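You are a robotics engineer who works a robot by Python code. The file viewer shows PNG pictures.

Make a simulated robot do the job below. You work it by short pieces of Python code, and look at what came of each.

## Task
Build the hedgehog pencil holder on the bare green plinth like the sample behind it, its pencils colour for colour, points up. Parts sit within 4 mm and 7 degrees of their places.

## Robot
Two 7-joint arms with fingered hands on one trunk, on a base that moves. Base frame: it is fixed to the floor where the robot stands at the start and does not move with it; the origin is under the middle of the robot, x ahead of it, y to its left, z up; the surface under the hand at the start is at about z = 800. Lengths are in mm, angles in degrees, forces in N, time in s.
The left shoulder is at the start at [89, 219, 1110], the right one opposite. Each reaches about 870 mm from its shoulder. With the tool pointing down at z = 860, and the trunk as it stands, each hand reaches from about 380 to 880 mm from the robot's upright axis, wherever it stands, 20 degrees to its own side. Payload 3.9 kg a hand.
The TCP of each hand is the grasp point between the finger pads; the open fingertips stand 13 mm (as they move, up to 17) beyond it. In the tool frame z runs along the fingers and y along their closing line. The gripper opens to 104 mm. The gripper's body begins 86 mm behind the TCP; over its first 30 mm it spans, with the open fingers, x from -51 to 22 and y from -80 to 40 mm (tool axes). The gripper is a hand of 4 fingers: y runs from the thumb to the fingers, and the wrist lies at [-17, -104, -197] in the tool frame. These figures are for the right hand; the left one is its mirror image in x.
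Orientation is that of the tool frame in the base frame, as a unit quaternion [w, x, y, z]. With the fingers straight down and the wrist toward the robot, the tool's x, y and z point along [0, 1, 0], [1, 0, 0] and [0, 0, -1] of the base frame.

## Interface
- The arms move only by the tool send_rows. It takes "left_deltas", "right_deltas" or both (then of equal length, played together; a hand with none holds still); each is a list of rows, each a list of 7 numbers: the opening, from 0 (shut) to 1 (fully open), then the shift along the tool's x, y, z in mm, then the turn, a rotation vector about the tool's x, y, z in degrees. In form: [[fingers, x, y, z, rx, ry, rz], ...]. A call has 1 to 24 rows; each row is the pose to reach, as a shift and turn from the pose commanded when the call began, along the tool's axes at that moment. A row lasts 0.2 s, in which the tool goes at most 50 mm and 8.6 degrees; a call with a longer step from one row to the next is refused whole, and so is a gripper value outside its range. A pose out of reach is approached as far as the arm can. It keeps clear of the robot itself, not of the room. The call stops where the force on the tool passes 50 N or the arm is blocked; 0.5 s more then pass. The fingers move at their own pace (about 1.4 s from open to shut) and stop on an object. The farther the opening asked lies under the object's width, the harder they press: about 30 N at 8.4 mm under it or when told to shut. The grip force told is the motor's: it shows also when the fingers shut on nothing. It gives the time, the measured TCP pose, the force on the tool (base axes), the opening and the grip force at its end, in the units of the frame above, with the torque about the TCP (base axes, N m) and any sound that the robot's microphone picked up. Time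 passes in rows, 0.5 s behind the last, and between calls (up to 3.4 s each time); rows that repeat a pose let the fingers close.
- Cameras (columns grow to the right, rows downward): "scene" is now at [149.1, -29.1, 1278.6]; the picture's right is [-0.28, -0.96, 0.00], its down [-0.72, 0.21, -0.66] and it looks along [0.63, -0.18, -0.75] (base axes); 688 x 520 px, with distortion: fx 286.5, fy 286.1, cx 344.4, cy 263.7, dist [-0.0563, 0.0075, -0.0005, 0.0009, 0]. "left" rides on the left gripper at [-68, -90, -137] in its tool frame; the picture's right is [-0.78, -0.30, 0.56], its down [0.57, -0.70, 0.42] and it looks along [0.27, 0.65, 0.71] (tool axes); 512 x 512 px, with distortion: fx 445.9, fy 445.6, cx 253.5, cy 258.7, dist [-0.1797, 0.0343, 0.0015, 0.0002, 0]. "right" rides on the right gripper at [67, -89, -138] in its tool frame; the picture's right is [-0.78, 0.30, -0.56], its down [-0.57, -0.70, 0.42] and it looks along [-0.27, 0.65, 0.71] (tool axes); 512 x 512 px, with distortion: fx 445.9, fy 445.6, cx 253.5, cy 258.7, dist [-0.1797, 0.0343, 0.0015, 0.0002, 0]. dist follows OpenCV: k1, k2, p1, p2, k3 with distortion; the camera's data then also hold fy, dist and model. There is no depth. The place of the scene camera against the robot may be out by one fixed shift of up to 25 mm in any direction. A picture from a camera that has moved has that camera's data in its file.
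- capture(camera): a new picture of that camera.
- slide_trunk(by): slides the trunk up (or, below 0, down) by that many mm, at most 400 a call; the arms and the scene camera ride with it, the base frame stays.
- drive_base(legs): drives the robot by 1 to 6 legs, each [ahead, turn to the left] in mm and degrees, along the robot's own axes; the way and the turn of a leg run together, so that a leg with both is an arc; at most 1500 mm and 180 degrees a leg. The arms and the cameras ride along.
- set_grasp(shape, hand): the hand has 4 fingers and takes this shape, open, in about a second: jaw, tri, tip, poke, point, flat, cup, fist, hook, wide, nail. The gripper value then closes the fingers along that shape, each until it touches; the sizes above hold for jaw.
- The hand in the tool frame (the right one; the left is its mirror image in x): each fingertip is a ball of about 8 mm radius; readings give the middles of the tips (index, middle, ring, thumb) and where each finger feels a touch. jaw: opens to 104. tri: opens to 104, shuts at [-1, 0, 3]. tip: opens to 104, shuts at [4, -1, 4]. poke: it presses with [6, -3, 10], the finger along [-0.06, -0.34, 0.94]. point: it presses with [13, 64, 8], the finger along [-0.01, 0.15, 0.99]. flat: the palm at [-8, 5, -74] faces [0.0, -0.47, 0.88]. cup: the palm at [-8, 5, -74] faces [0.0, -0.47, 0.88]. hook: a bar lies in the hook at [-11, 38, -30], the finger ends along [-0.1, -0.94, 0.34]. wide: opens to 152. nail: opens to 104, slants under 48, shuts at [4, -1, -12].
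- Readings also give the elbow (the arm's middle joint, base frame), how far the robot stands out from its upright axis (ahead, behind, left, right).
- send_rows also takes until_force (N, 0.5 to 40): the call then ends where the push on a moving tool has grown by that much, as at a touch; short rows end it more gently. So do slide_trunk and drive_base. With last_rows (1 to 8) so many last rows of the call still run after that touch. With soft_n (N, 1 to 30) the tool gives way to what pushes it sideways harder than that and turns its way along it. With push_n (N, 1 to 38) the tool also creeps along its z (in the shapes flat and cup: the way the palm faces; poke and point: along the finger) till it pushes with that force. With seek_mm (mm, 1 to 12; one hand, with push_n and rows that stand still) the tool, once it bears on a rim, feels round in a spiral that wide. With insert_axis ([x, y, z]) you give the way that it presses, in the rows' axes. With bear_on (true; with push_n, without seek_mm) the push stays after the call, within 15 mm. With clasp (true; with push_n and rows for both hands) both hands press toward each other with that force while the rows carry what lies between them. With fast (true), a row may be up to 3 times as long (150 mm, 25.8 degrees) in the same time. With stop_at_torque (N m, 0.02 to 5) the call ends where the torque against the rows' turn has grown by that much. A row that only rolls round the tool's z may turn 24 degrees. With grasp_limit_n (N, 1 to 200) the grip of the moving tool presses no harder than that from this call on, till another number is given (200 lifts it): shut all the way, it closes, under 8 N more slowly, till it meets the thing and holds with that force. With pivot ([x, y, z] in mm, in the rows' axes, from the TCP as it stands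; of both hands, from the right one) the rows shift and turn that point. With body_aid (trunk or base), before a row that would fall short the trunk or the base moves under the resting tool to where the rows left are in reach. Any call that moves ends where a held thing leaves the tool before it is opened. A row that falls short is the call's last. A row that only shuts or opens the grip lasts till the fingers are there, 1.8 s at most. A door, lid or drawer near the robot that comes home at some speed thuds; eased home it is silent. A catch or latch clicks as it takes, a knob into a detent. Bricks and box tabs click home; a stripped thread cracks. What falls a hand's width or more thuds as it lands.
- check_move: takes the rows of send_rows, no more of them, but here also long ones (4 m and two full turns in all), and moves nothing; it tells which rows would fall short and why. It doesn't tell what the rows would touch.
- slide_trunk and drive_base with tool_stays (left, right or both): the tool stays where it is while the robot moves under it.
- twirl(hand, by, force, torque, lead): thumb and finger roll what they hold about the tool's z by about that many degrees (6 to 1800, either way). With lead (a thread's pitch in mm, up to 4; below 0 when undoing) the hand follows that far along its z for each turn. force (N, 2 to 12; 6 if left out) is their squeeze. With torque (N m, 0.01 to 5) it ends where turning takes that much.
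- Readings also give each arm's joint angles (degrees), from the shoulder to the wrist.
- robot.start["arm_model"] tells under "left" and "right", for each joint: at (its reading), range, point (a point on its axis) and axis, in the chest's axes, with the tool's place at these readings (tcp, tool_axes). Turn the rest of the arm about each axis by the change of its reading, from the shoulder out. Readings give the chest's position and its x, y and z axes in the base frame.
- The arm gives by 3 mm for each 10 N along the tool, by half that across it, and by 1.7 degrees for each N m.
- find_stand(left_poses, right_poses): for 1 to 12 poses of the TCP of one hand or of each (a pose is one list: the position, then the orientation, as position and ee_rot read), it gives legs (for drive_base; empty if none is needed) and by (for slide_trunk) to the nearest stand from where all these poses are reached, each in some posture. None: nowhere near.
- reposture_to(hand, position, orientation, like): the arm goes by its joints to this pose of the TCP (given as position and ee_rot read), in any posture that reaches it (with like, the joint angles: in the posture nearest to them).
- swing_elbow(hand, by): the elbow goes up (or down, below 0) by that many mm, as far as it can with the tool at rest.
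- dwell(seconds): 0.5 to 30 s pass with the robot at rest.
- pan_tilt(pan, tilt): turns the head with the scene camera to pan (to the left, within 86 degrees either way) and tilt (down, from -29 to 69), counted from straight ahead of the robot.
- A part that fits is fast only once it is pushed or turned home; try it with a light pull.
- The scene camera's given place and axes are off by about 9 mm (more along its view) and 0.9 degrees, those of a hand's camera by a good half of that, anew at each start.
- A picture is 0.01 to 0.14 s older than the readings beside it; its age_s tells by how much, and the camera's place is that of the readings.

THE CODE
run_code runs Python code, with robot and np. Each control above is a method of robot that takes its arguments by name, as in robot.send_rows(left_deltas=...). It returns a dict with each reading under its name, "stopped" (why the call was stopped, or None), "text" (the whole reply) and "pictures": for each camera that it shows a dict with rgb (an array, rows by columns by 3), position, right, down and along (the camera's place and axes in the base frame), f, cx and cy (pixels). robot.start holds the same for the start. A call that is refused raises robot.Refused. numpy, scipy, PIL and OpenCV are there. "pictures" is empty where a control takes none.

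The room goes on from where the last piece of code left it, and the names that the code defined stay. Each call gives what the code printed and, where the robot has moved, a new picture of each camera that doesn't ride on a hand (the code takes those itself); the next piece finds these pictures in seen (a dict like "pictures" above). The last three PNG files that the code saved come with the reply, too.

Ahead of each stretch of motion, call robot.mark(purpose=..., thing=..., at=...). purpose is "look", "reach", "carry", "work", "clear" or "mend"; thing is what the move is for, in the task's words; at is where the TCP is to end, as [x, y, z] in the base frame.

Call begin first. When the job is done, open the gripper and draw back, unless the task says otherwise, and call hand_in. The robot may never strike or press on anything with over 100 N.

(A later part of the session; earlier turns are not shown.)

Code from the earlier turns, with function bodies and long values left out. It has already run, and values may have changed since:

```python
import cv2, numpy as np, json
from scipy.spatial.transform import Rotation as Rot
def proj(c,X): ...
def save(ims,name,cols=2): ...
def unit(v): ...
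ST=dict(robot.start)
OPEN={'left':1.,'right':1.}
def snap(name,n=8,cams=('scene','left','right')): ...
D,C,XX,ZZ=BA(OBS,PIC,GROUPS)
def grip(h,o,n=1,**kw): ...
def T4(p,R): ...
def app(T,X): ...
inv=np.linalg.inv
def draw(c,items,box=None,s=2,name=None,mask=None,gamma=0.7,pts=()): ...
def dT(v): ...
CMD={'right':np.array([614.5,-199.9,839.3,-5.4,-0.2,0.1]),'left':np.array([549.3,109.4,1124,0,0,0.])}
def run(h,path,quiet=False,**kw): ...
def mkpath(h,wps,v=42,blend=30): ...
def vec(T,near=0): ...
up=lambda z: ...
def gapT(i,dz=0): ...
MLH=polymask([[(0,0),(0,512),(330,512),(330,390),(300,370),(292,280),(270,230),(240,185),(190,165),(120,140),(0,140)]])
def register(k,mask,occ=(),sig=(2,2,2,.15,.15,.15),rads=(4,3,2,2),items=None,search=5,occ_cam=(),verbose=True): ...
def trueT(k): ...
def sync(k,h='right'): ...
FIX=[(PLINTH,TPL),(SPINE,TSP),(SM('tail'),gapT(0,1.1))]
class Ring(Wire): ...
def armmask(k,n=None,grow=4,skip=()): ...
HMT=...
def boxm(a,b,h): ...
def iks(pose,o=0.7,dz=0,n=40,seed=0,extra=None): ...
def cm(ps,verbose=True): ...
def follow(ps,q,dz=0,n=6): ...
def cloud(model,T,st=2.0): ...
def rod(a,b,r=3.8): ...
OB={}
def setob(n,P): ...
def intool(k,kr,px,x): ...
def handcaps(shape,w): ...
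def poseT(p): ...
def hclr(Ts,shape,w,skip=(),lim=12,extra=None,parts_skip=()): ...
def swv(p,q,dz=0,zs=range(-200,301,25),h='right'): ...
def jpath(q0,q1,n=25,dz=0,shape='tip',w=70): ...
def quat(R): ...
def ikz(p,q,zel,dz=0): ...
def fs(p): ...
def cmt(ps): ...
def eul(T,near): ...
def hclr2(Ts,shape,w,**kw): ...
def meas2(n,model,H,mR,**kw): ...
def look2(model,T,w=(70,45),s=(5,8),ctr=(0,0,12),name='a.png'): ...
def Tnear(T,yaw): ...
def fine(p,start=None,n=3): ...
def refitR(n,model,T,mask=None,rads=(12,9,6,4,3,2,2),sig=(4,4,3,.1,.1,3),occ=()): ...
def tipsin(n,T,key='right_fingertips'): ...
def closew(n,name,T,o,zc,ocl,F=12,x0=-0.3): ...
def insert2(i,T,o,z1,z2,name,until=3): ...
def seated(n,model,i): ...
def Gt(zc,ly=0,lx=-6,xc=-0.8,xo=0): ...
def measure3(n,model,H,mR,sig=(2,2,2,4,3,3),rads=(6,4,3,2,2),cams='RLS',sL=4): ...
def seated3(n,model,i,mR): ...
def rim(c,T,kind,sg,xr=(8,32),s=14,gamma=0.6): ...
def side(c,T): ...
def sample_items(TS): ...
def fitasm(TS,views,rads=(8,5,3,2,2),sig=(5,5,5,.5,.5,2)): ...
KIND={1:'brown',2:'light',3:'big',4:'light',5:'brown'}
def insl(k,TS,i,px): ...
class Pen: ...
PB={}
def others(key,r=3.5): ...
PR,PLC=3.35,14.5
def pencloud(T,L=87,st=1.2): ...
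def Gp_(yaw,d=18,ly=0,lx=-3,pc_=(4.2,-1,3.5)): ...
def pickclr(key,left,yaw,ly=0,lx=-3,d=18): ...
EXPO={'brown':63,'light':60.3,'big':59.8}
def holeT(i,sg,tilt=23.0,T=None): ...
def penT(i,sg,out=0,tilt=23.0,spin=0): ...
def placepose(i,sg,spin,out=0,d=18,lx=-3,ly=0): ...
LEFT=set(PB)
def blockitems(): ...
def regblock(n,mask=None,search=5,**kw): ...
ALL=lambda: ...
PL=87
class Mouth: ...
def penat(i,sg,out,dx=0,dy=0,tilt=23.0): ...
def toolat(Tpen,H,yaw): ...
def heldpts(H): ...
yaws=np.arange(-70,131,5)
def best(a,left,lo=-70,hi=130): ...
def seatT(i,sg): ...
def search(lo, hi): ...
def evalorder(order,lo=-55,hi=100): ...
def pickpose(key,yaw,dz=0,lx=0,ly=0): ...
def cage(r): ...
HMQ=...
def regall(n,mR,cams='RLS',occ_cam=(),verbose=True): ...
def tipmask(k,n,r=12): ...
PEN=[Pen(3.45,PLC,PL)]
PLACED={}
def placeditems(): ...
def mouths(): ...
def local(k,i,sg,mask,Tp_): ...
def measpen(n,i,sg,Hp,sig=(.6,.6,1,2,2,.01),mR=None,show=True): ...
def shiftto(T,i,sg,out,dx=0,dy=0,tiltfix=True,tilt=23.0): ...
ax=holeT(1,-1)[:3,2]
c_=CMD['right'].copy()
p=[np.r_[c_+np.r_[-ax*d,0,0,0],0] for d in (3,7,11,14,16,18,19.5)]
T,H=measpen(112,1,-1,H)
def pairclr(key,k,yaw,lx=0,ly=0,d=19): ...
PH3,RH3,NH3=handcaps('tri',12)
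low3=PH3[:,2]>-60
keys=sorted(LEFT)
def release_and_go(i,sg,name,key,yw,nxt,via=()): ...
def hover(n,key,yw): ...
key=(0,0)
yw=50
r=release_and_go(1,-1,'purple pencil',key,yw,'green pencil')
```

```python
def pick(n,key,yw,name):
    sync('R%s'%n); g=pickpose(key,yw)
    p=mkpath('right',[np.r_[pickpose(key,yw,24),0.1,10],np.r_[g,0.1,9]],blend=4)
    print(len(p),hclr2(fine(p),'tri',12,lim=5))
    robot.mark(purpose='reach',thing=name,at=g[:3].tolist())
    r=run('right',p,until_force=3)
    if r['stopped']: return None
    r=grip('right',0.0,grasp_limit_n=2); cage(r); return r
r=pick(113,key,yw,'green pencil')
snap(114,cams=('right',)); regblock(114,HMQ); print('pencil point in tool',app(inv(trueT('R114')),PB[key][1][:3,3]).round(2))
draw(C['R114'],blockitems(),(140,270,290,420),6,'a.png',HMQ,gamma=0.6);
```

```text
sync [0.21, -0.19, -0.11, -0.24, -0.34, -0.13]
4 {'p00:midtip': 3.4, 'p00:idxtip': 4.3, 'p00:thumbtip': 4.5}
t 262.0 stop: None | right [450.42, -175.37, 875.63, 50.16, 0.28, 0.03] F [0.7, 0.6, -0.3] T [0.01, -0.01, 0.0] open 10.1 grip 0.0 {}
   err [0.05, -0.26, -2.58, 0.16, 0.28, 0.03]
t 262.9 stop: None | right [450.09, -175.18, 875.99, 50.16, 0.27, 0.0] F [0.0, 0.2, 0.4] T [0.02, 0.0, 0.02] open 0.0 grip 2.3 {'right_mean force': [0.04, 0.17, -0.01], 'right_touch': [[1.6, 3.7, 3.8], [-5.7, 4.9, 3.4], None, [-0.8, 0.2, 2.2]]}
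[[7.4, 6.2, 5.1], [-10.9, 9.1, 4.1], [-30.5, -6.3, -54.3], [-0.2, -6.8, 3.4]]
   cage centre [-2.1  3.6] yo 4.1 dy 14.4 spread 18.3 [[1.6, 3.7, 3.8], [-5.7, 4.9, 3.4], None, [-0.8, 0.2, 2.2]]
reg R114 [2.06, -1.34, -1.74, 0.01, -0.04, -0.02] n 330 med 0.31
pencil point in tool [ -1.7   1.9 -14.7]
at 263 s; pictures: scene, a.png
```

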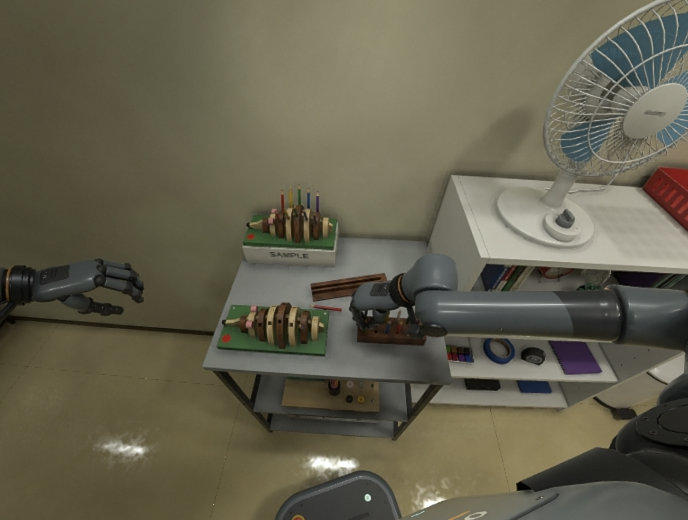

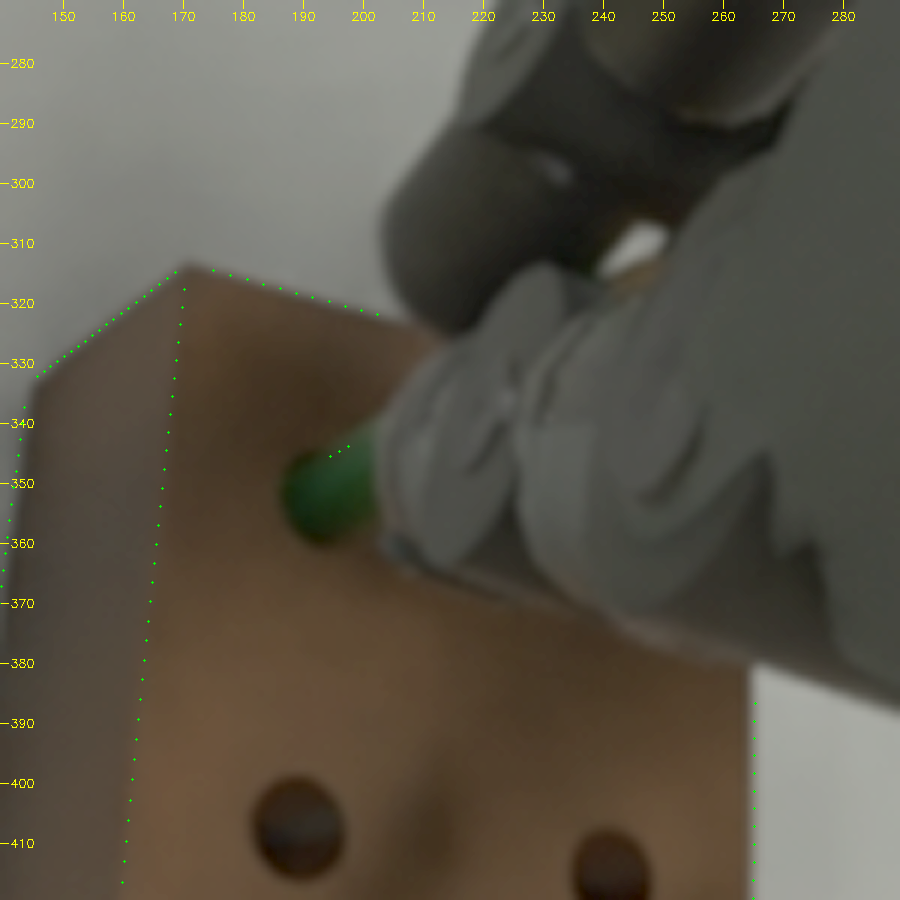

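```python
def Hnom(z): 
    R=Rot.from_euler('x',2.3,degrees=True).as_matrix()@np.diag([1,-1,-1.]); return T4([-1.7,4.4,z],R)
print(app(Hnom(-16),[0,0,-PL]))
def carry(key,i,sg,Hn,yaw,name,lift=108,via=(),out=7,go=True,pre_out=36,speed=34):
    g=CMD['right'].copy(); hv=toolat(penat(i,sg,out),Hn,yaw); pre=toolat(penat(i,sg,pre_out),Hn,yaw)
    wps=[np.r_[g+np.r_[0,0,30,0,0,0],0,11],np.r_[g+np.r_[0,0,lift,0,0,0],0,28]]+[np.r_[v,0,speed] for v in via]+[np.r_[pre,0,speed],np.r_[hv,0,13]]
    p=mkpath('right',wps,blend=[3,22]+[22]*(len(via)+1))
    sk=('p%d%d'%key,); F=fine(p); F=[f for f in F if f[2,3]>g[2]+32]
    print(len(p),hclr2(F,'tri',0,lim=14,extra=heldpts(Hn),skip=sk))
    if not(cm(p[::1 if len(p)<=24 else 2]) and go): return None
    robot.mark(purpose='carry',thing=name,at=hv[:3].tolist())
    LEFT.discard(key); OB.pop(sk[0],None)
    r=run('right',p); cage(r); return r
Hn=Hnom(-14.8)
carry(key,3,-1,Hn,-12,'green pencil',lift=122,go=False)
```

```text
[-1.7  0.9 70.9]
17 {'block:held': 8.3, 'n1-1:held': 11.6, 'big:held': 9.3}
    every row is in reach
at 263 s; pictures: scene
```

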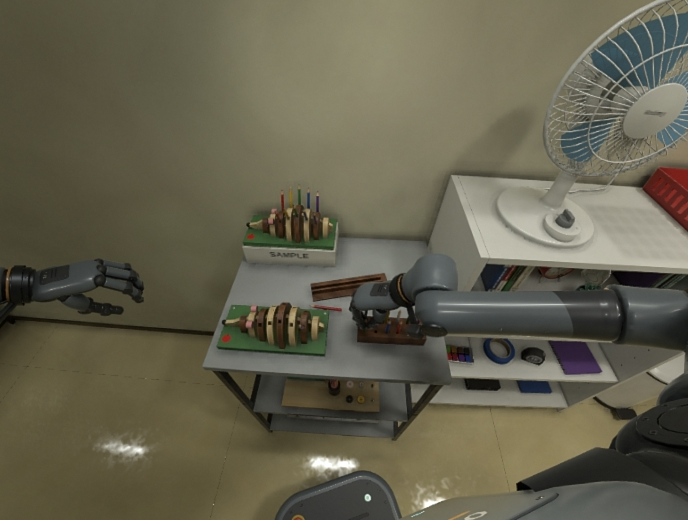

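```python
r=carry(key,3,-1,Hn,-12,'green pencil',lift=124)
if r and not r['stopped']:
    snap(115,cams=('right','left')); T,H=measpen(115,3,-1,Hn,sig=(.6,.6,1,3,3,.01))
```

```text
17 {'block:held': 8.5, 'n1-1:held': 12.0, 'big:held': 9.3}
    every row is in reach
t 266.8 stop: None | right [470.37, 26.99, 955.79, -11.91, -24.79, -3.49] F [0.4, -0.3, -0.2] T [-0.01, 0.01, 0.01] open 0.0 grip 1.6 {'right_touch': [[0.9, 4.5, 3.4], [-5.9, 5.6, 3.7], None, [-1.0, 1.5, 3.7]]}
   err [1.02, 1.17, -3.68, 0.09, 0.28, -0.14]
   cage centre [-2.6  4.6] yo 2.6 dy 13.8 spread 18.2 [[0.9, 4.5, 3.4], [-5.9, 5.6, 3.7], None, [-1.0, 1.5, 3.7]]
reg R115 [3.47, 2.81, -2.89, 0.16, -0.18, -0.0] n 1176 med 0.29
reg L115 [-0.35, -0.12, -1.41, 0.13, 0.08, 0.03] n 1055 med 0.21
fit [464.2, 24.49, 972.5, 78.38, -21.71, 3.23] n [49, 79] med px 0.32 sd [0.53, 0.46, 0.61, 0.43, 0.47, 0.01]
local [-0.2  0.4] [0.4 0.4] | END in hole [-4.57, -1.75, 5.76] tilt [1.1, -0.1] | held point [-1.8, 4.8, -14.8] end [-1.5, 0.2, 72.0]
at 267 s; pictures: scene, a.png
```

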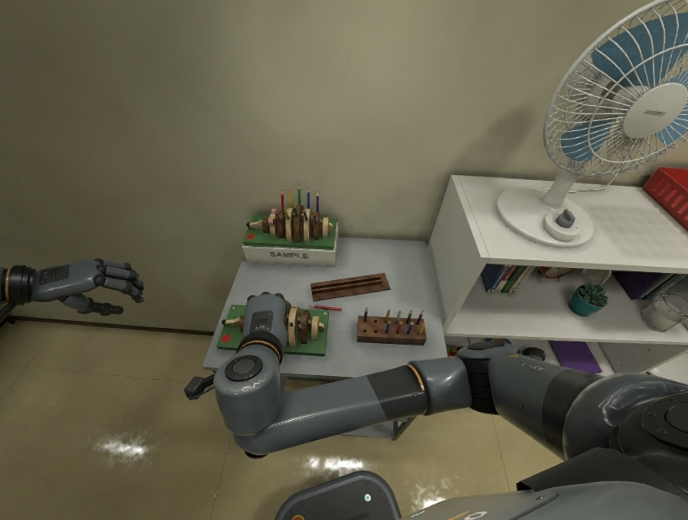

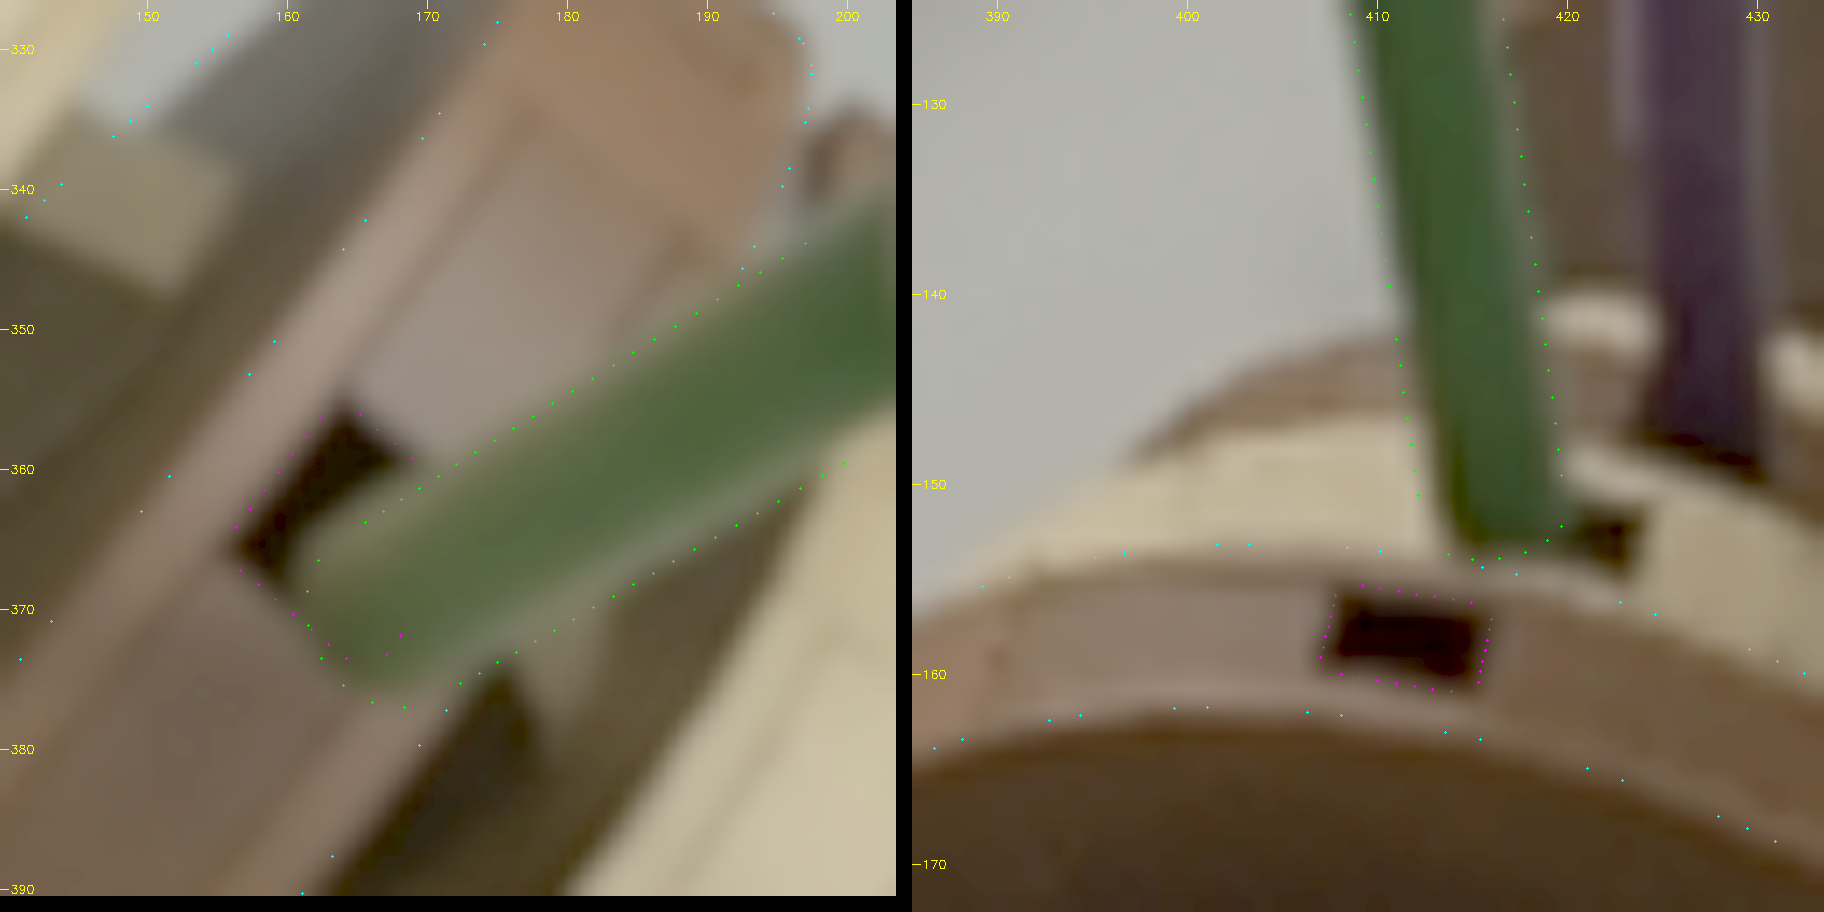

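```python
def centre(n,i,sg,T,H,out=3.0,dx=0,dy=0,tiltfix=False):
    t=shiftto(T,i,sg,out,dx,dy,tiltfix=tiltfix); print((t-CMD['right']).round(2))
    r=run('right',mkpath('right',[np.r_[t,0,4]]),until_force=2.5); cage(r)
    snap(n,cams=('right','left')); return measpen(n,i,sg,H)
T,H=centre(116,3,-1,T,H)
```

```text
[ 5.6 -0.2 -0.8  0.   0.   0. ]
t 267.7 stop: None | right [477.07, 27.31, 955.39, -11.74, -24.59, -3.48] F [0.4, 0.1, -0.2] T [0.0, 0.0, 0.02] open 0.0 grip 1.9 {'right_touch': [[0.6, 5.2, 3.8], [-5.7, 6.1, 4.1], None, [-1.8, 0.6, 4.5]]}
   err [2.16, 1.65, -3.32, 0.26, 0.47, -0.12]
   cage centre [-2.8  4. ] yo 3.2 dy 13.8 spread 18.2 [[0.6, 5.2, 3.8], [-5.7, 6.1, 4.1], None, [-1.8, 0.6, 4.5]]
reg R116 [2.99, 3.4, -3.21, 0.07, -0.08, 0.07] n 1096 med 0.26
reg L116 [-0.4, -0.03, -1.42, 0.12, 0.07, 0.03] n 1057 med 0.21
fit [470.61, 24.49, 971.4, 78.38, -21.37, 3.27] n [50, 78] med px 0.21 sd [0.51, 0.45, 0.59, 0.42, 0.45, 0.01]
local [-0.3  0.5] [0.4 0.3] | END in hole [0.05, 0.31, 2.41] tilt [1.4, -0.0] | held point [-1.9, 5.2, -14.6] end [-1.7, 0.3, 72.3]
at 268 s; pictures: scene, a.png
```

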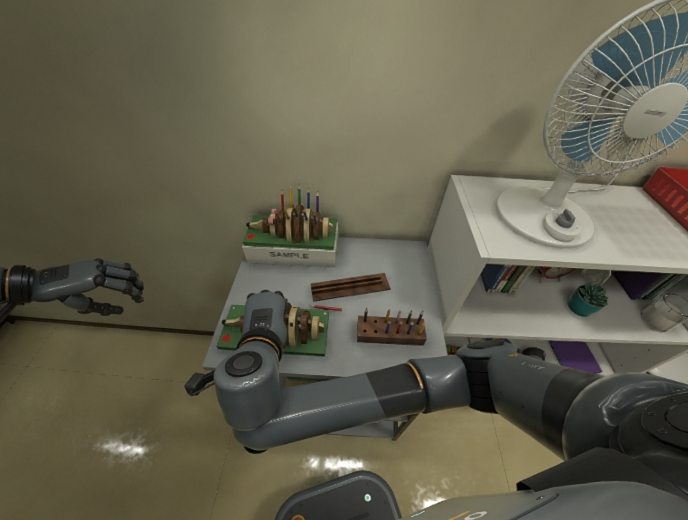

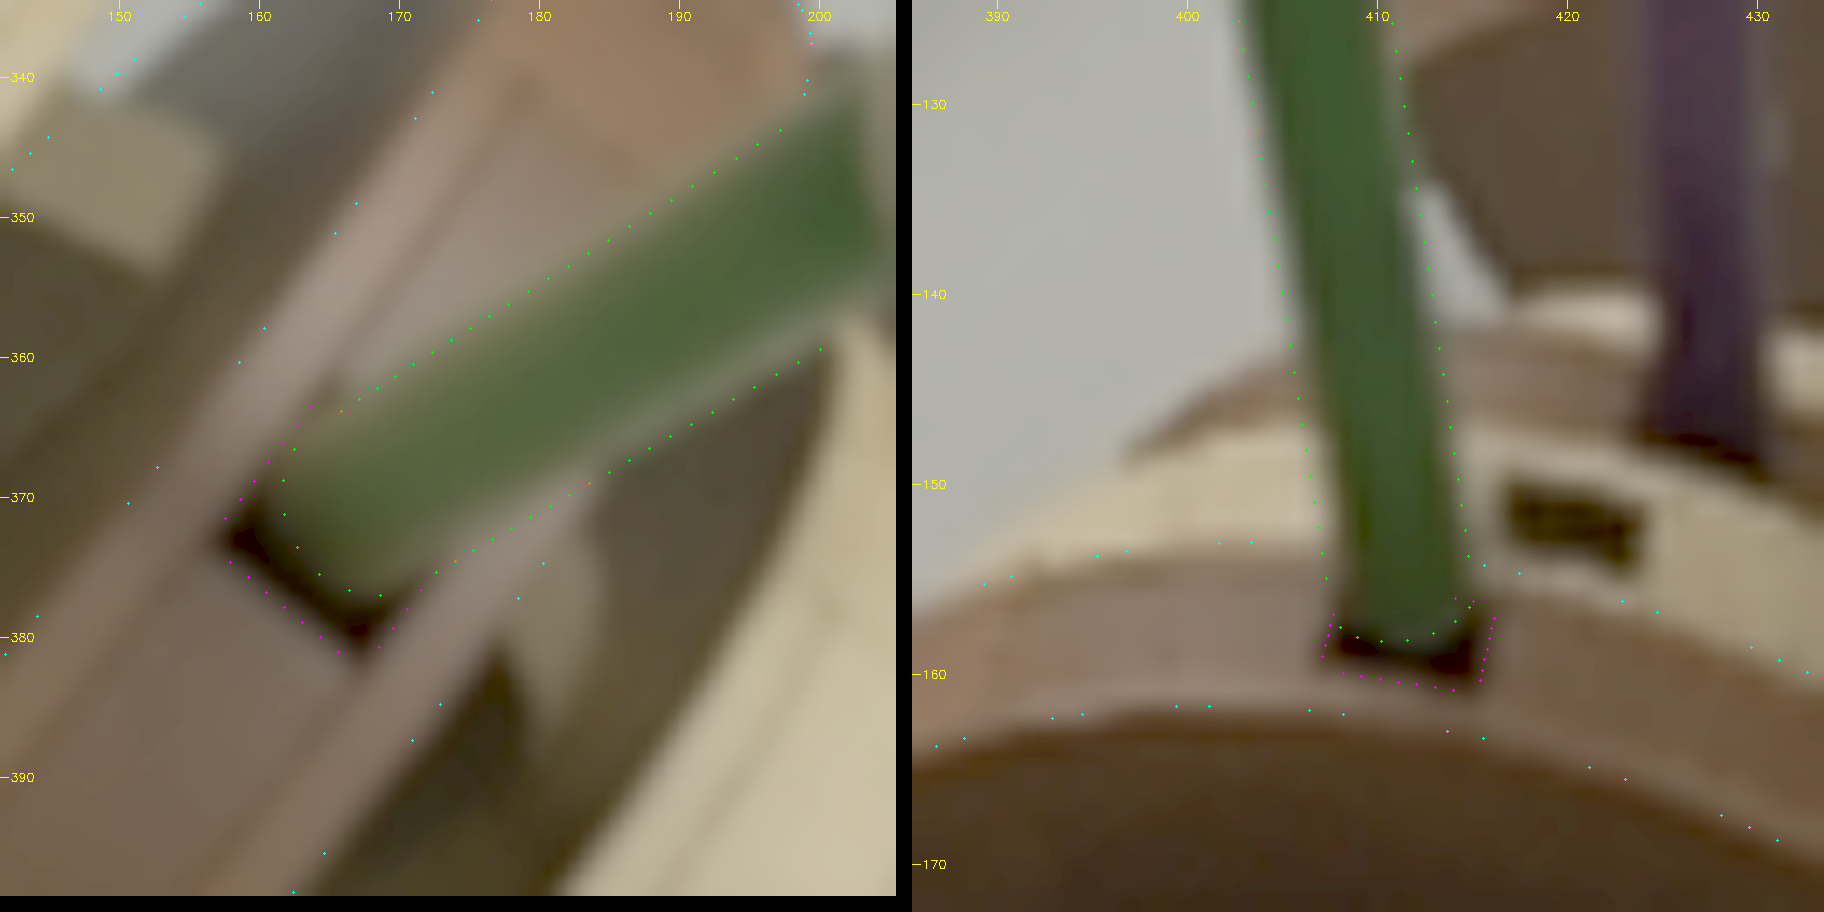

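```python
def feed(n,i,sg,T,H,name,until=1.6,dx=0,dy=0):
    dep=PL-EXPO[KIND[i]]; z0=app(inv(holeT(i,sg))@T,[0,0,-PL])[2]; zs=[z for z in (2,0.5,-1,-3,-6,-10,-14,-18) if z<z0-0.3]+[-dep+5.5,-dep+3,-dep+1,-dep-0.5,-dep-2]
    zs=sorted(set(zs),reverse=True); p=[]
    for z in zs:
        a=shiftto(T,i,sg,z,dx,dy,tiltfix=False); b=shiftto(T,i,sg,z,dx,dy,tiltfix=True); w=np.clip((-z-2)/12,0,1); p.append(np.r_[a+(b-a)*w,0])
    print(hclr2(fine(p,n=1),'tri',0,lim=6))
    robot.mark(purpose='work',thing=name+' into its hole',at=p[-1][:3].tolist())
    c0=CMD['right'].copy(); r=run('right',p,until_force=until); cage(r); ax=holeT(i,sg)[:3,2]
    print('axial force %.1f'%(np.array(r['right_wrist_force'])@ax),'floor at',-dep)
    snap(n,cams=('right','left')); T,H=measpen(n,i,sg,H,show=False)
    if r['stopped']: sync('R%s'%n)
    u=proj(C['L%s'%n],app(T,[0,0,-35]))[0].astype(int); u=np.clip(u,52,459)
    save([draw(C['R%s'%n],[(PEN,T)],(160,280,280,400),7,None,None,gamma=0.6),draw(C['L%s'%n],[(PEN,T)],(u[0]-52,u[1]-52,u[0]+52,u[1]+52),8,None,None,gamma=0.5)],'a.png',2)
    return T,H
T,H=feed(117,3,-1,T,H,'green pencil')
```

```text
{}
t 270.7 stop: None | right [485.57, 22.94, 925.74, -11.89, -26.13, -3.64] F [0.4, 0.1, -0.6] T [-0.03, -0.05, 0.02] open 0.0 grip 1.5 {'right_touch': [[1.5, 5.0, 4.1], [-5.6, 6.1, 3.7], None, [-1.0, -0.2, 3.7]]}
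   err [0.74, 1.18, -3.14, 0.2, 0.31, -0.07]
   cage centre [-2.2  3.7] yo 3.6 dy 13.8 spread 18.2 [[1.5, 5.0, 4.1], [-5.6, 6.1, 3.7], None, [-1.0, -0.2, 3.7]]
axial force -0.7 floor at -27.200000000000003
reg R117 [2.84, 1.55, -2.48, 0.07, -0.11, -0.01] n 1036 med 0.34
reg L117 [-0.46, -0.11, -1.45, 0.12, 0.07, 0.03] n 1055 med 0.22
fit [480.52, 21.01, 942.43, 77.93, -23.13, 4.31] n [4, 33] med px 0.21 sd [0.57, 0.54, 1.0, 0.74, 0.75, 0.01]
local [-0.4  0.4] [0.3 0.2] | END in hole [1.27, -0.88, -28.38] tilt [-0.5, 0.8] | held point [-2.0, 5.4, -14.6] end [-3.2, 0.8, 72.3]
at 271 s; pictures: scene, a.png
```

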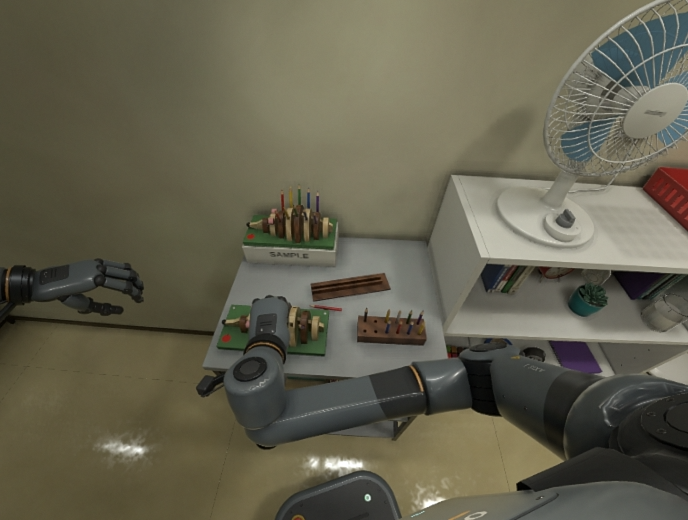

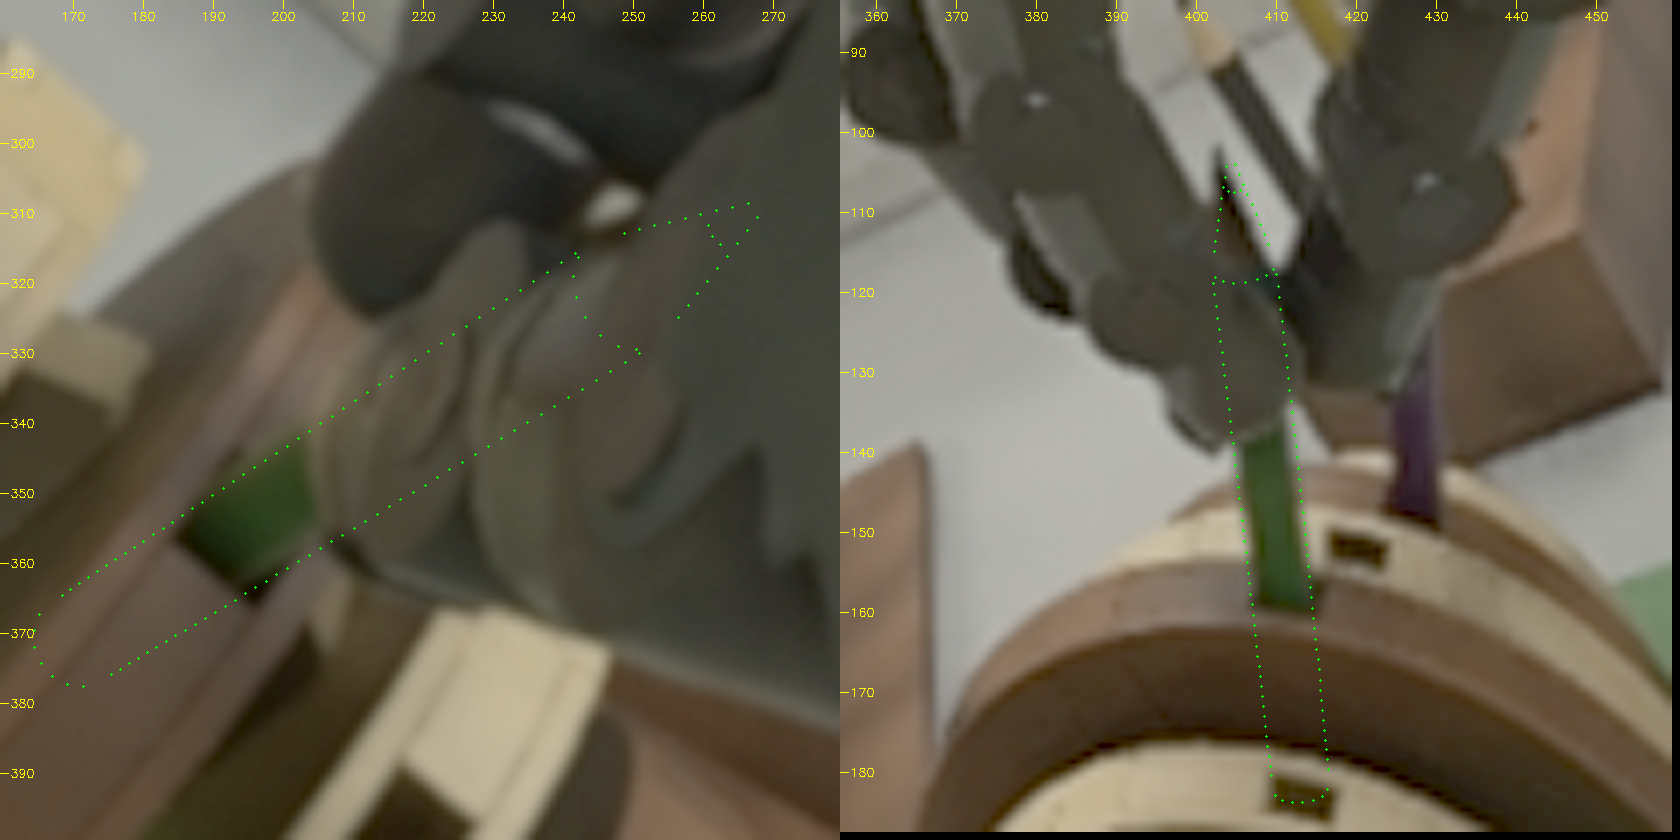

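```python
keys=sorted(LEFT); print([(int(y),round(x,1)) for y,x in zip(yaws,best((1,2),set(LEFT)-{(1,2)})) if x>2])
key=(1,2); yw=20
r=release_and_go(3,-1,'green pencil',key,yw,'yellow pencil')
if r: hover(118,key,yw)
```

```text
[(-50, np.float64(2.2)), (-45, np.float64(2.4)), (15, np.float64(2.7)), (20, np.float64(3.4)), (25, np.float64(2.8)), (30, np.float64(2.9)), (35, np.float64(3.5)), (40, np.float64(3.4))]
11 {}
    every row is in reach
t 271.7 stop: None | right [485.58, 23.05, 925.64, -11.89, -26.13, -3.63] F [0.1, 0.0, 0.5] T [-0.01, 0.02, 0.01] open 9.9 grip 0.0 {'right_mean force': [0.13, 0.09, 0.14]}
[[8.3, 14.0, 3.8], [-11.2, 13.2, 4.1], [-29.7, -6.4, -54.5], [0.7, -14.8, 3.6]]
t 274.4 stop: None | right [460.37, -232.04, 908.2, 19.72, 0.29, -0.12] F [-0.5, 0.2, 0.4] T [0.02, 0.0, 0.02] open 9.9 grip 0.0 {}
   err [1.05, -0.47, -3.01, -0.28, 0.29, -0.12]
[[8.4, 13.3, 4.4], [-11.2, 13.2, 4.1], [-29.7, -6.4, -54.5], [0.7, -14.8, 3.6]]
reg R118 [1.6, -0.25, -1.39, 0.1, -0.18, 0.04] n 805 med 0.42
[ 460.2 -232.2  910.    19.8    0.3    0.1] [ 459.3 -231.6  911.2   20.     0.     0. ]
reg L118 [-0.59, -0.07, -1.73, 0.13, 0.09, 0.04] n 1054 med 0.23
at 274 s; pictures: scene, a.png
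```

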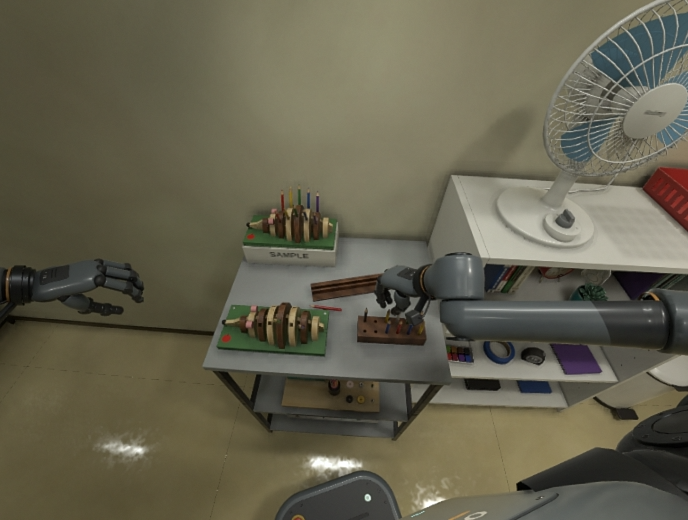

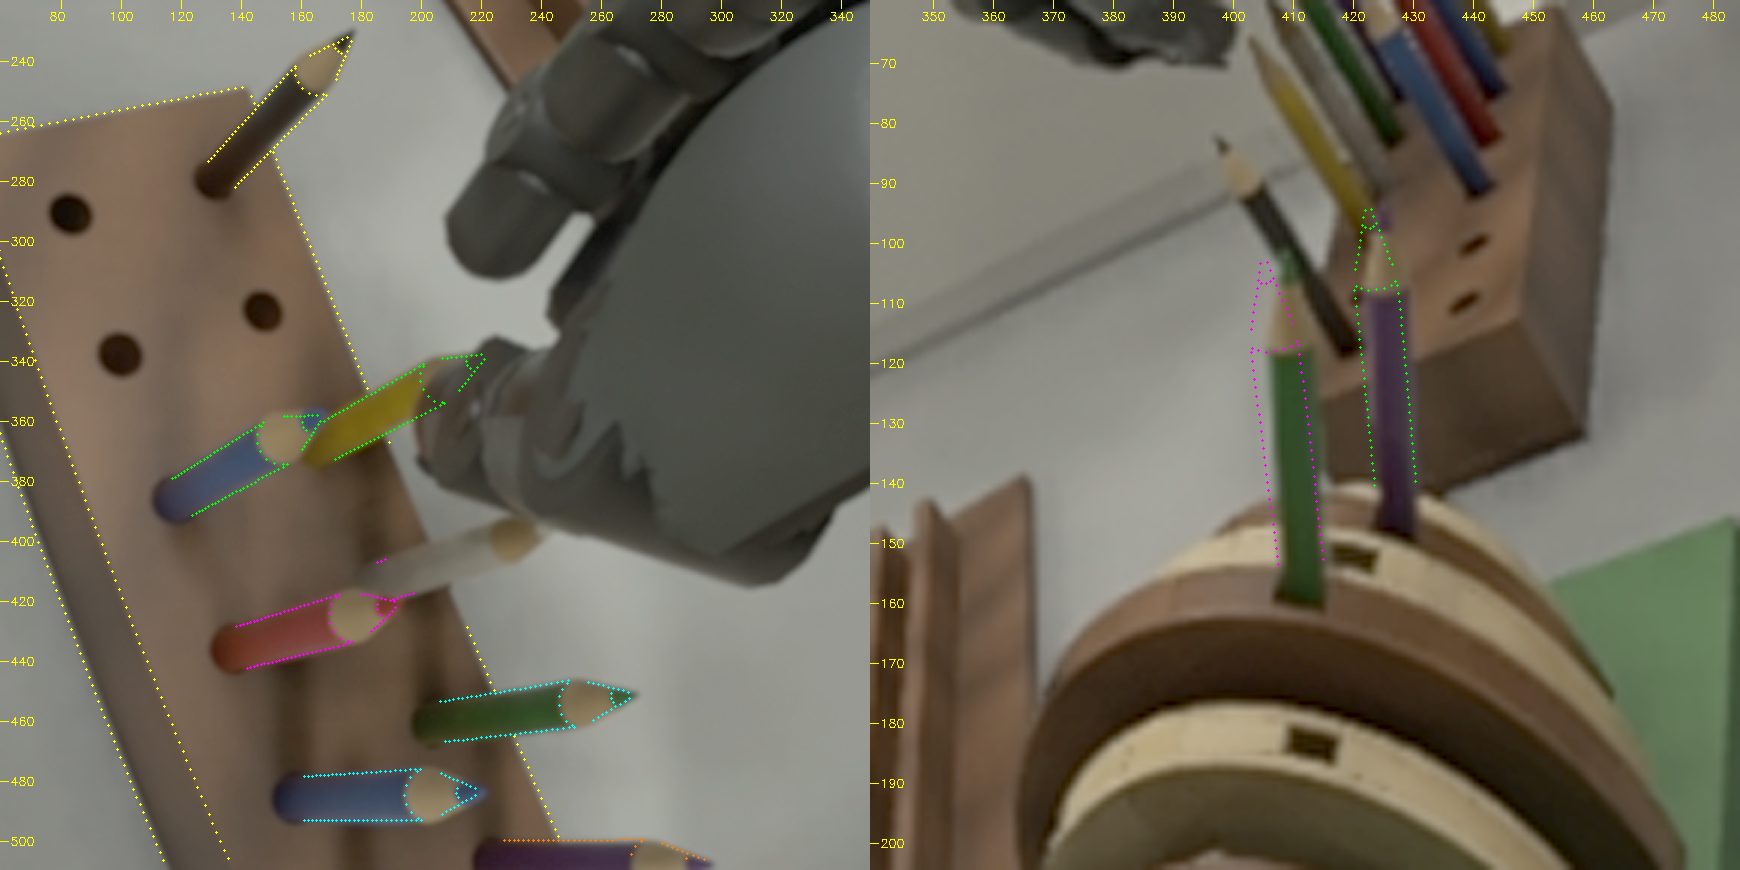

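```python
def picked(n,key):
    snap(n,cams=('right',)); regblock(n,HMQ); pt=app(inv(trueT('R%s'%n)),PB[key][1][:3,3]); print('pencil point in tool',pt.round(2))
    draw(C['R%s'%n],blockitems(),(140,270,290,420),4,'a.png',HMQ,gamma=0.6); return Hnom(pt[2])
r=pick(118,key,yw,'yellow pencil')
Hn=picked(119,key)
def carry(key,i,sg,Hn,yaw,name,lift=108,via=(),out=7,go=True,pre_out=36,speed=34,bias=(0,0)):
    g=CMD['right'].copy(); hv=toolat(penat(i,sg,out,*bias),Hn,yaw); pre=toolat(penat(i,sg,pre_out,*bias),Hn,yaw)
    wps=[np.r_[g+np.r_[0,0,30,0,0,0],0,11],np.r_[g+np.r_[0,0,lift,0,0,0],0,28]]+[np.r_[v,0,speed] for v in via]+[np.r_[pre,0,speed],np.r_[hv,0,13]]
    p=mkpath('right',wps,blend=[3,22]+[22]*(len(via)+1))
    sk=('p%d%d'%key,); F=fine(p); F=[f for f in F if f[2,3]>g[2]+40]
    print(len(p),hclr2(F,'tri',0,lim=14,extra=heldpts(Hn),skip=sk))
    if not go: return None
    if not cm(p[::1 if len(p)<=24 else 2]): return None
    robot.mark(purpose='carry',thing=name,at=hv[:3].tolist())
    LEFT.discard(key); OB.pop(sk[0],None)
    r=run('right',p); cage(r); return r
def over(i,sg,u,dv,z,yaw,Hn,lean=0.6):
    "a way point with the pencil's end at (u, slice i + dv, z)"
    S=gapT(i,1.2); G=T4(app(S,[u,dv,z-S[2,3]]),(S@dT(np.array([0,0,0,0,sg*23*lean,0.])))[:3,:3])@up(PL); return toolat(G,Hn,yaw)
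carry(key,4,-1,Hn,-12,'yellow pencil',lift=115,via=[over(2,-1,-8,0,925,-2,Hn),],pre_out=26,go=False,bias=(3.5,1.6))
```

```text
sync [0.92, -0.62, -1.23, -0.18, 0.31, 0.06]
4 {'p12:midtip': 3.4, 'p12:idxtip': 4.4, 'p03:thumb': 3.4, 'p12:thumbtip': 4.5, 'p02:thumbtip': 4.8, 'p02:thumb': 4.8}
t 276.0 stop: None | right [459.08, -230.3, 877.75, 20.24, -0.07, -0.36] F [-0.2, 0.4, 0.0] T [0.03, 0.02, 0.01] open 9.9 grip 0.0 {}
   err [-0.23, 1.26, -0.46, 0.24, -0.07, -0.36]
t 276.9 stop: None | right [459.35, -230.39, 878.03, 20.23, -0.09, -0.4] F [0.8, 0.5, -0.7] T [0.0, 0.01, -0.01] open 0.0 grip 2.0 {'right_mean force': [0.13, 0.03, 0.18], 'right_touch': [[2.3, 4.2, 2.6], [-5.1, 3.1, 3.6], None, [-0.3, -1.1, 2.8]]}
[[6.7, 7.8, 3.9], [-10.9, 5.8, 3.7], [-29.5, -6.4, -55.1], [0.0, -7.9, 2.9]]
   cage centre [-1.2  2.5] yo 4.3 dy 14.7 spread 17.6 [[2.3, 4.2, 2.6], [-5.1, 3.1, 3.6], None, [-0.3, -1.1, 2.8]]
reg R119 [1.27, 0.0, -1.11, 0.05, -0.16, 0.07] n 748 med 0.43
pencil point in tool [ -2.8   2.1 -14.3]
16 {'n3-1:held': 6.5, 'lightL:held': 8.3, 'n3-1:midtip': 12.0}
at 277 s; pictures: scene, a.png
```

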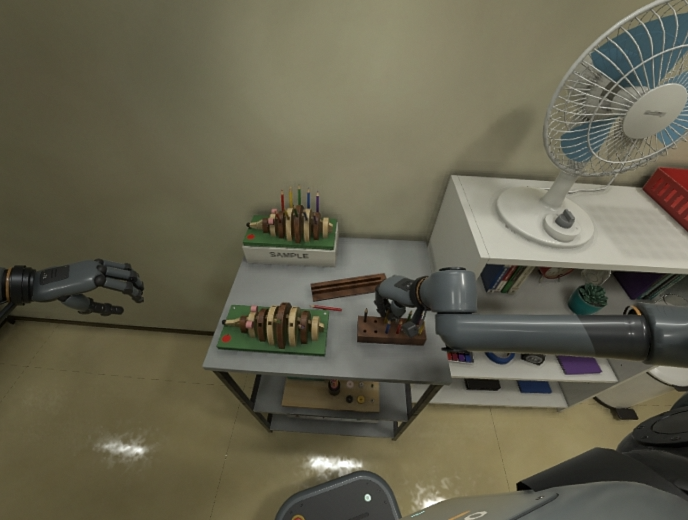

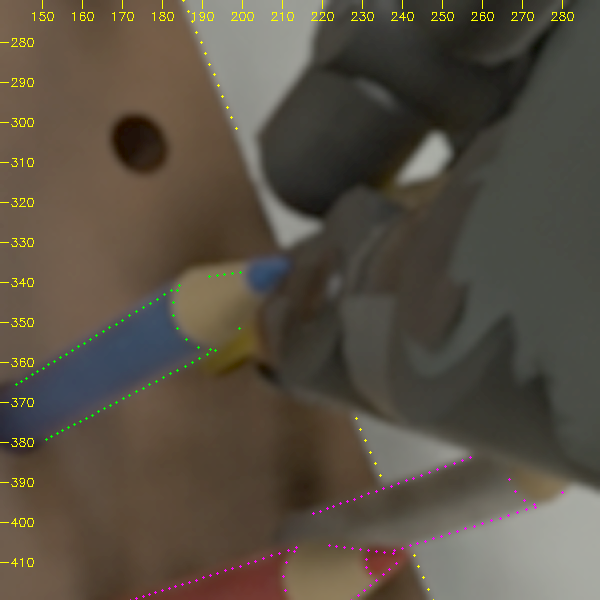

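```python
vv=[over(3,-1,-2,10,922,-6,Hn,0.5)]
carry(key,4,-1,Hn,-12,'yellow pencil',lift=115,via=vv,pre_out=24,go=False,bias=(3.5,1.6))
r=carry(key,4,-1,Hn,-12,'yellow pencil',lift=115,via=vv,pre_out=24,bias=(3.5,1.6)) if True else None
if r and not r['stopped']:
    snap(120,cams=('right','left')); T,H=measpen(120,4,-1,Hn,sig=(.6,.6,1,3,3,.01))
```

```text
17 {'lightL:held': 8.3, 'n3-1:midtip': 12.0}
17 {'lightL:held': 8.3, 'n3-1:midtip': 12.0}
    every row is in reach
t 280.8 stop: None | right [479.22, 50.62, 950.09, -11.75, -25.31, -3.6] F [0.5, -0.6, -0.2] T [-0.01, 0.01, 0.0] open 0.0 grip 2.0 {'right_touch': [[2.0, 5.3, 4.2], [-4.7, 4.2, 3.0], None, [-2.5, 0.5, 2.6]]}
   err [-2.47, 0.93, -0.71, 0.25, -0.25, -0.24]
   cage centre [-1.2  3.8] yo 2.6 dy 12.8 spread 17.4 [[2.0, 5.3, 4.2], [-4.7, 4.2, 3.0], None, [-2.5, 0.5, 2.6]]
reg R120 [1.61, 2.42, -2.02, 0.15, -0.24, 0.03] n 1019 med 0.31
reg L120 [-0.62, 0.05, -1.66, 0.14, 0.09, 0.04] n 1048 med 0.23
fit [475.14, 49.51, 964.58, 78.49, -20.84, 3.5] n [52, 79] med px 0.38 sd [0.52, 0.47, 0.61, 0.44, 0.45, 0.01]
local [ 0.1 -0.1] [ 0.1 -0.1] | END in hole [-3.61, -0.07, 7.66] tilt [1.9, 0.2] | held point [-1.5, 5.0, -13.4] end [-1.6, -1.7, 73.3]
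at 281 s; pictures: scene, a.png
```

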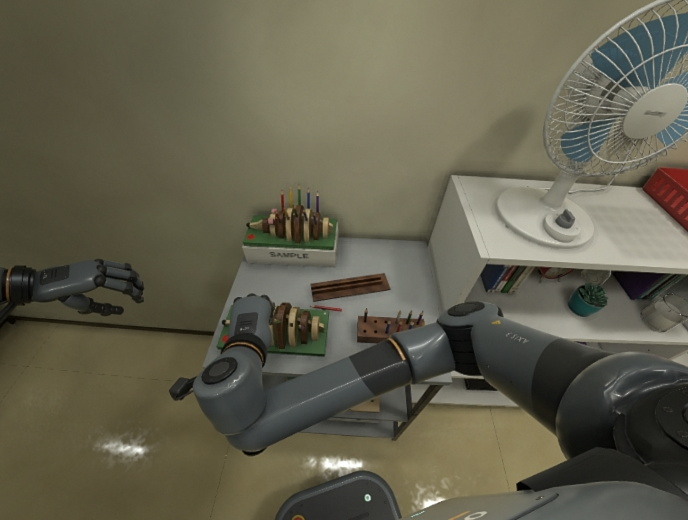

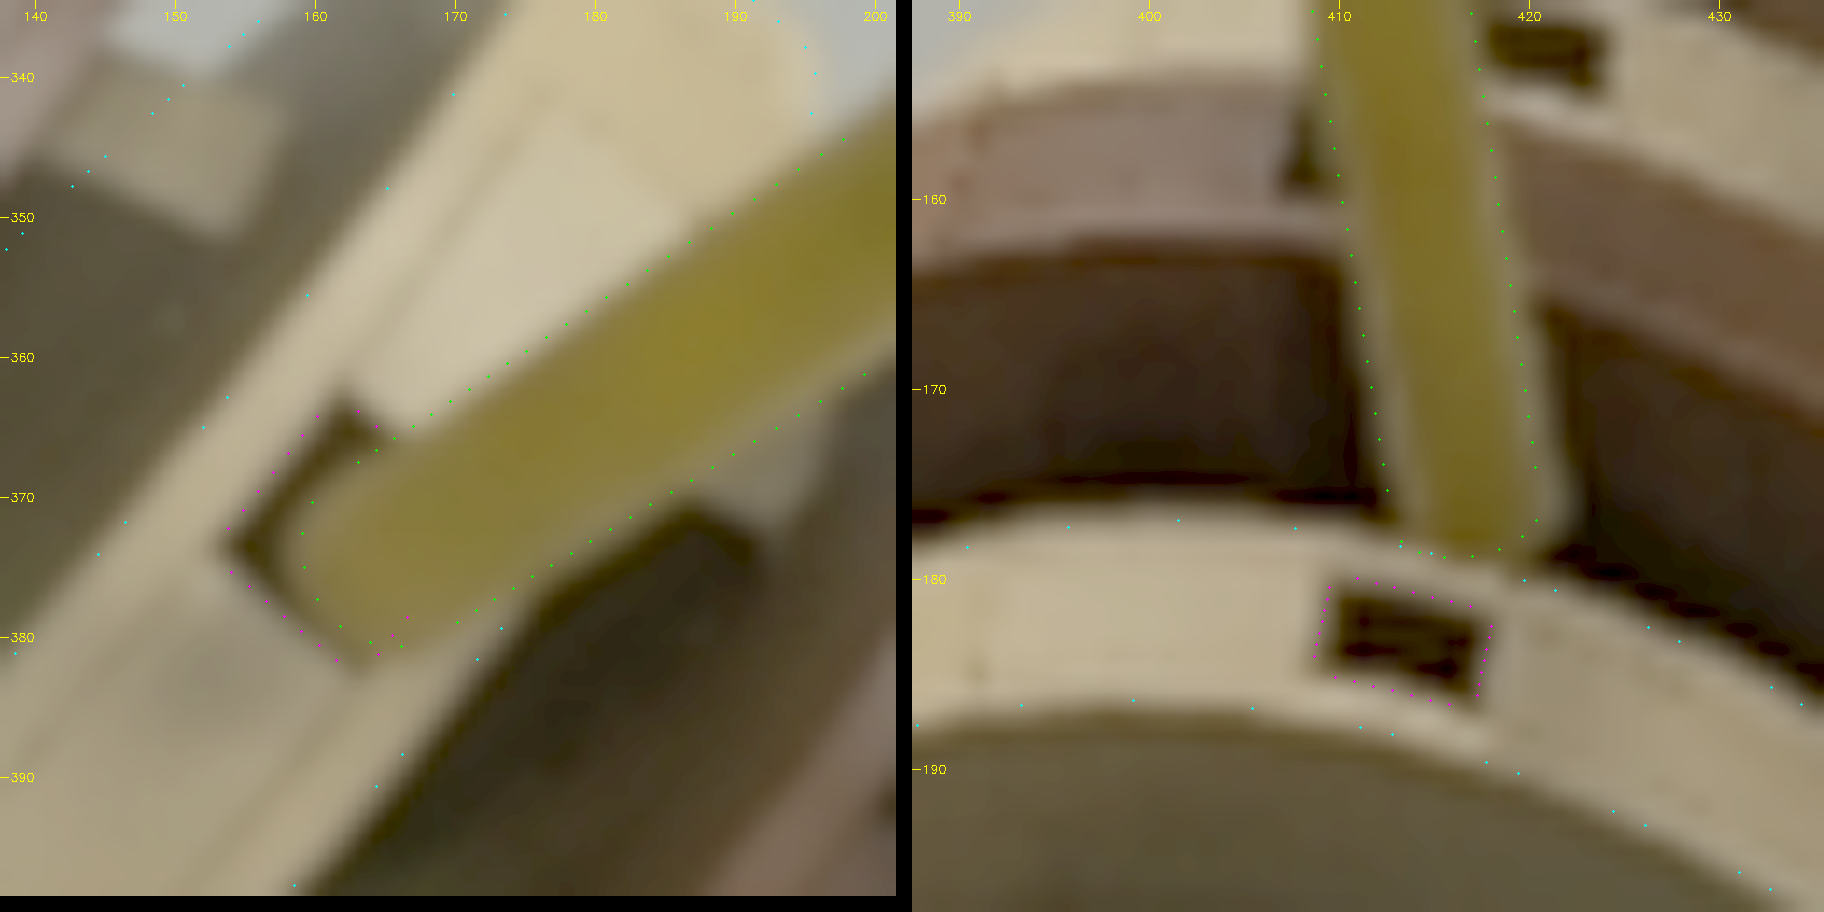

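```python
import matplotlib; matplotlib.use('Agg'); import matplotlib.pyplot as plt
def across(c_,T,zs,w=7):
    "colour profiles across the pencil, in mm at its axis"
    eye=app(inv(T),c_['t']); t=unit(np.array([-eye[1],eye[0],0.])); s=np.arange(-w,w+.01,.1); out=[]
    for z in zs:
        G=np.array([[0,0,z+dz] for dz in (-1.5,-.5,.5,1.5)])[:,None]+s[None,:,None]*t
        uv=proj(c_,app(T,G.reshape(-1,3))).reshape(4,len(s),2).astype(np.float32)
        out.append(cv2.remap(c_['rgb'].astype(np.float32),uv[...,0],uv[...,1],cv2.INTER_CUBIC).mean(0))
    return s,np.array(out),T[:3,:3]@t
def plotacross(n,T,zs=(-82,-76,-68,-58,-48)):
    fig,ax=plt.subplots(2,len(zs),figsize=(18,7))
    for r_,k in enumerate(('R%s'%n,'L%s'%n)):
        s,P,t=across(C[k],T,zs)
        for a,pp,z in zip(ax[r_],P,zs):
            for j,cc in enumerate('rgb'): a.plot(s,pp[:,j],cc)
            a.axvline(-3.5,c='k',lw=.5); a.axvline(3.5,c='k',lw=.5); a.set_title('%s z=%d'%(k,z)); a.grid(alpha=.3)
    plt.tight_layout(); plt.savefig('a.png',dpi=100); plt.close()
plotacross(120,T)
```

```text
Traceback (most recent call last):
  File "code229", line 1, in <module>
    import matplotlib; matplotlib.use('Agg'); import matplotlib.pyplot as plt
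    ^^^^^^^^^^^^^^^^^
ModuleNotFoundError: No module named 'matplotlib'
at 281 s; pictures: none, as the robot has not moved
```

```python
def across(c_,T,zs,w=7):
    "colour profiles across the pencil, in mm at its axis"
    eye=app(inv(T),c_['t']); t=unit(np.array([-eye[1],eye[0],0.])); s=np.arange(-w,w+.01,.1); out=[]
    for z in zs:
        G=np.array([[0,0,z+dz] for dz in (-1.5,-.5,.5,1.5)])[:,None]+s[None,:,None]*t
        uv=proj(c_,app(T,G.reshape(-1,3))).reshape(4,len(s),2).astype(np.float32)
        out.append(cv2.remap(c_['rgb'].astype(np.float32),uv[...,0],uv[...,1],cv2.INTER_CUBIC).mean(0))
    return s,np.array(out),T[:3,:3]@t
def plotacross(n,T,zs=(-82,-76,-68,-58,-48),ks='RL'):
    ims=[]
    for k in [x+str(n) for x in ks]:
        s,P,t=across(C[k],T,zs)
        for pp,z in zip(P,zs):
            im=np.full((330,360,3),255,np.uint8); X=lambda v:np.round(180+np.array(v)*25).astype(int)
            for v in range(-7,8): cv2.line(im,(X(v),0),(X(v),329),(230,230,230),1)
            for v in (-3.5,3.5): cv2.line(im,(X(v),0),(X(v),329),(0,0,0),1)
            for j,cc in enumerate(((255,0,0),(0,160,0),(0,0,255))): cv2.polylines(im,[np.c_[X(s),(320-pp[:,j]*1.6).astype(int)]],False,cc,1,cv2.LINE_AA)
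            cv2.putText(im,'%s z=%d'%(k,z),(5,14),0,.45,(0,0,0),1); ims.append(im)
    save(ims,'a.png',len(zs))
plotacross(120,T)
```

```text
at 281 s; pictures: a.png
```

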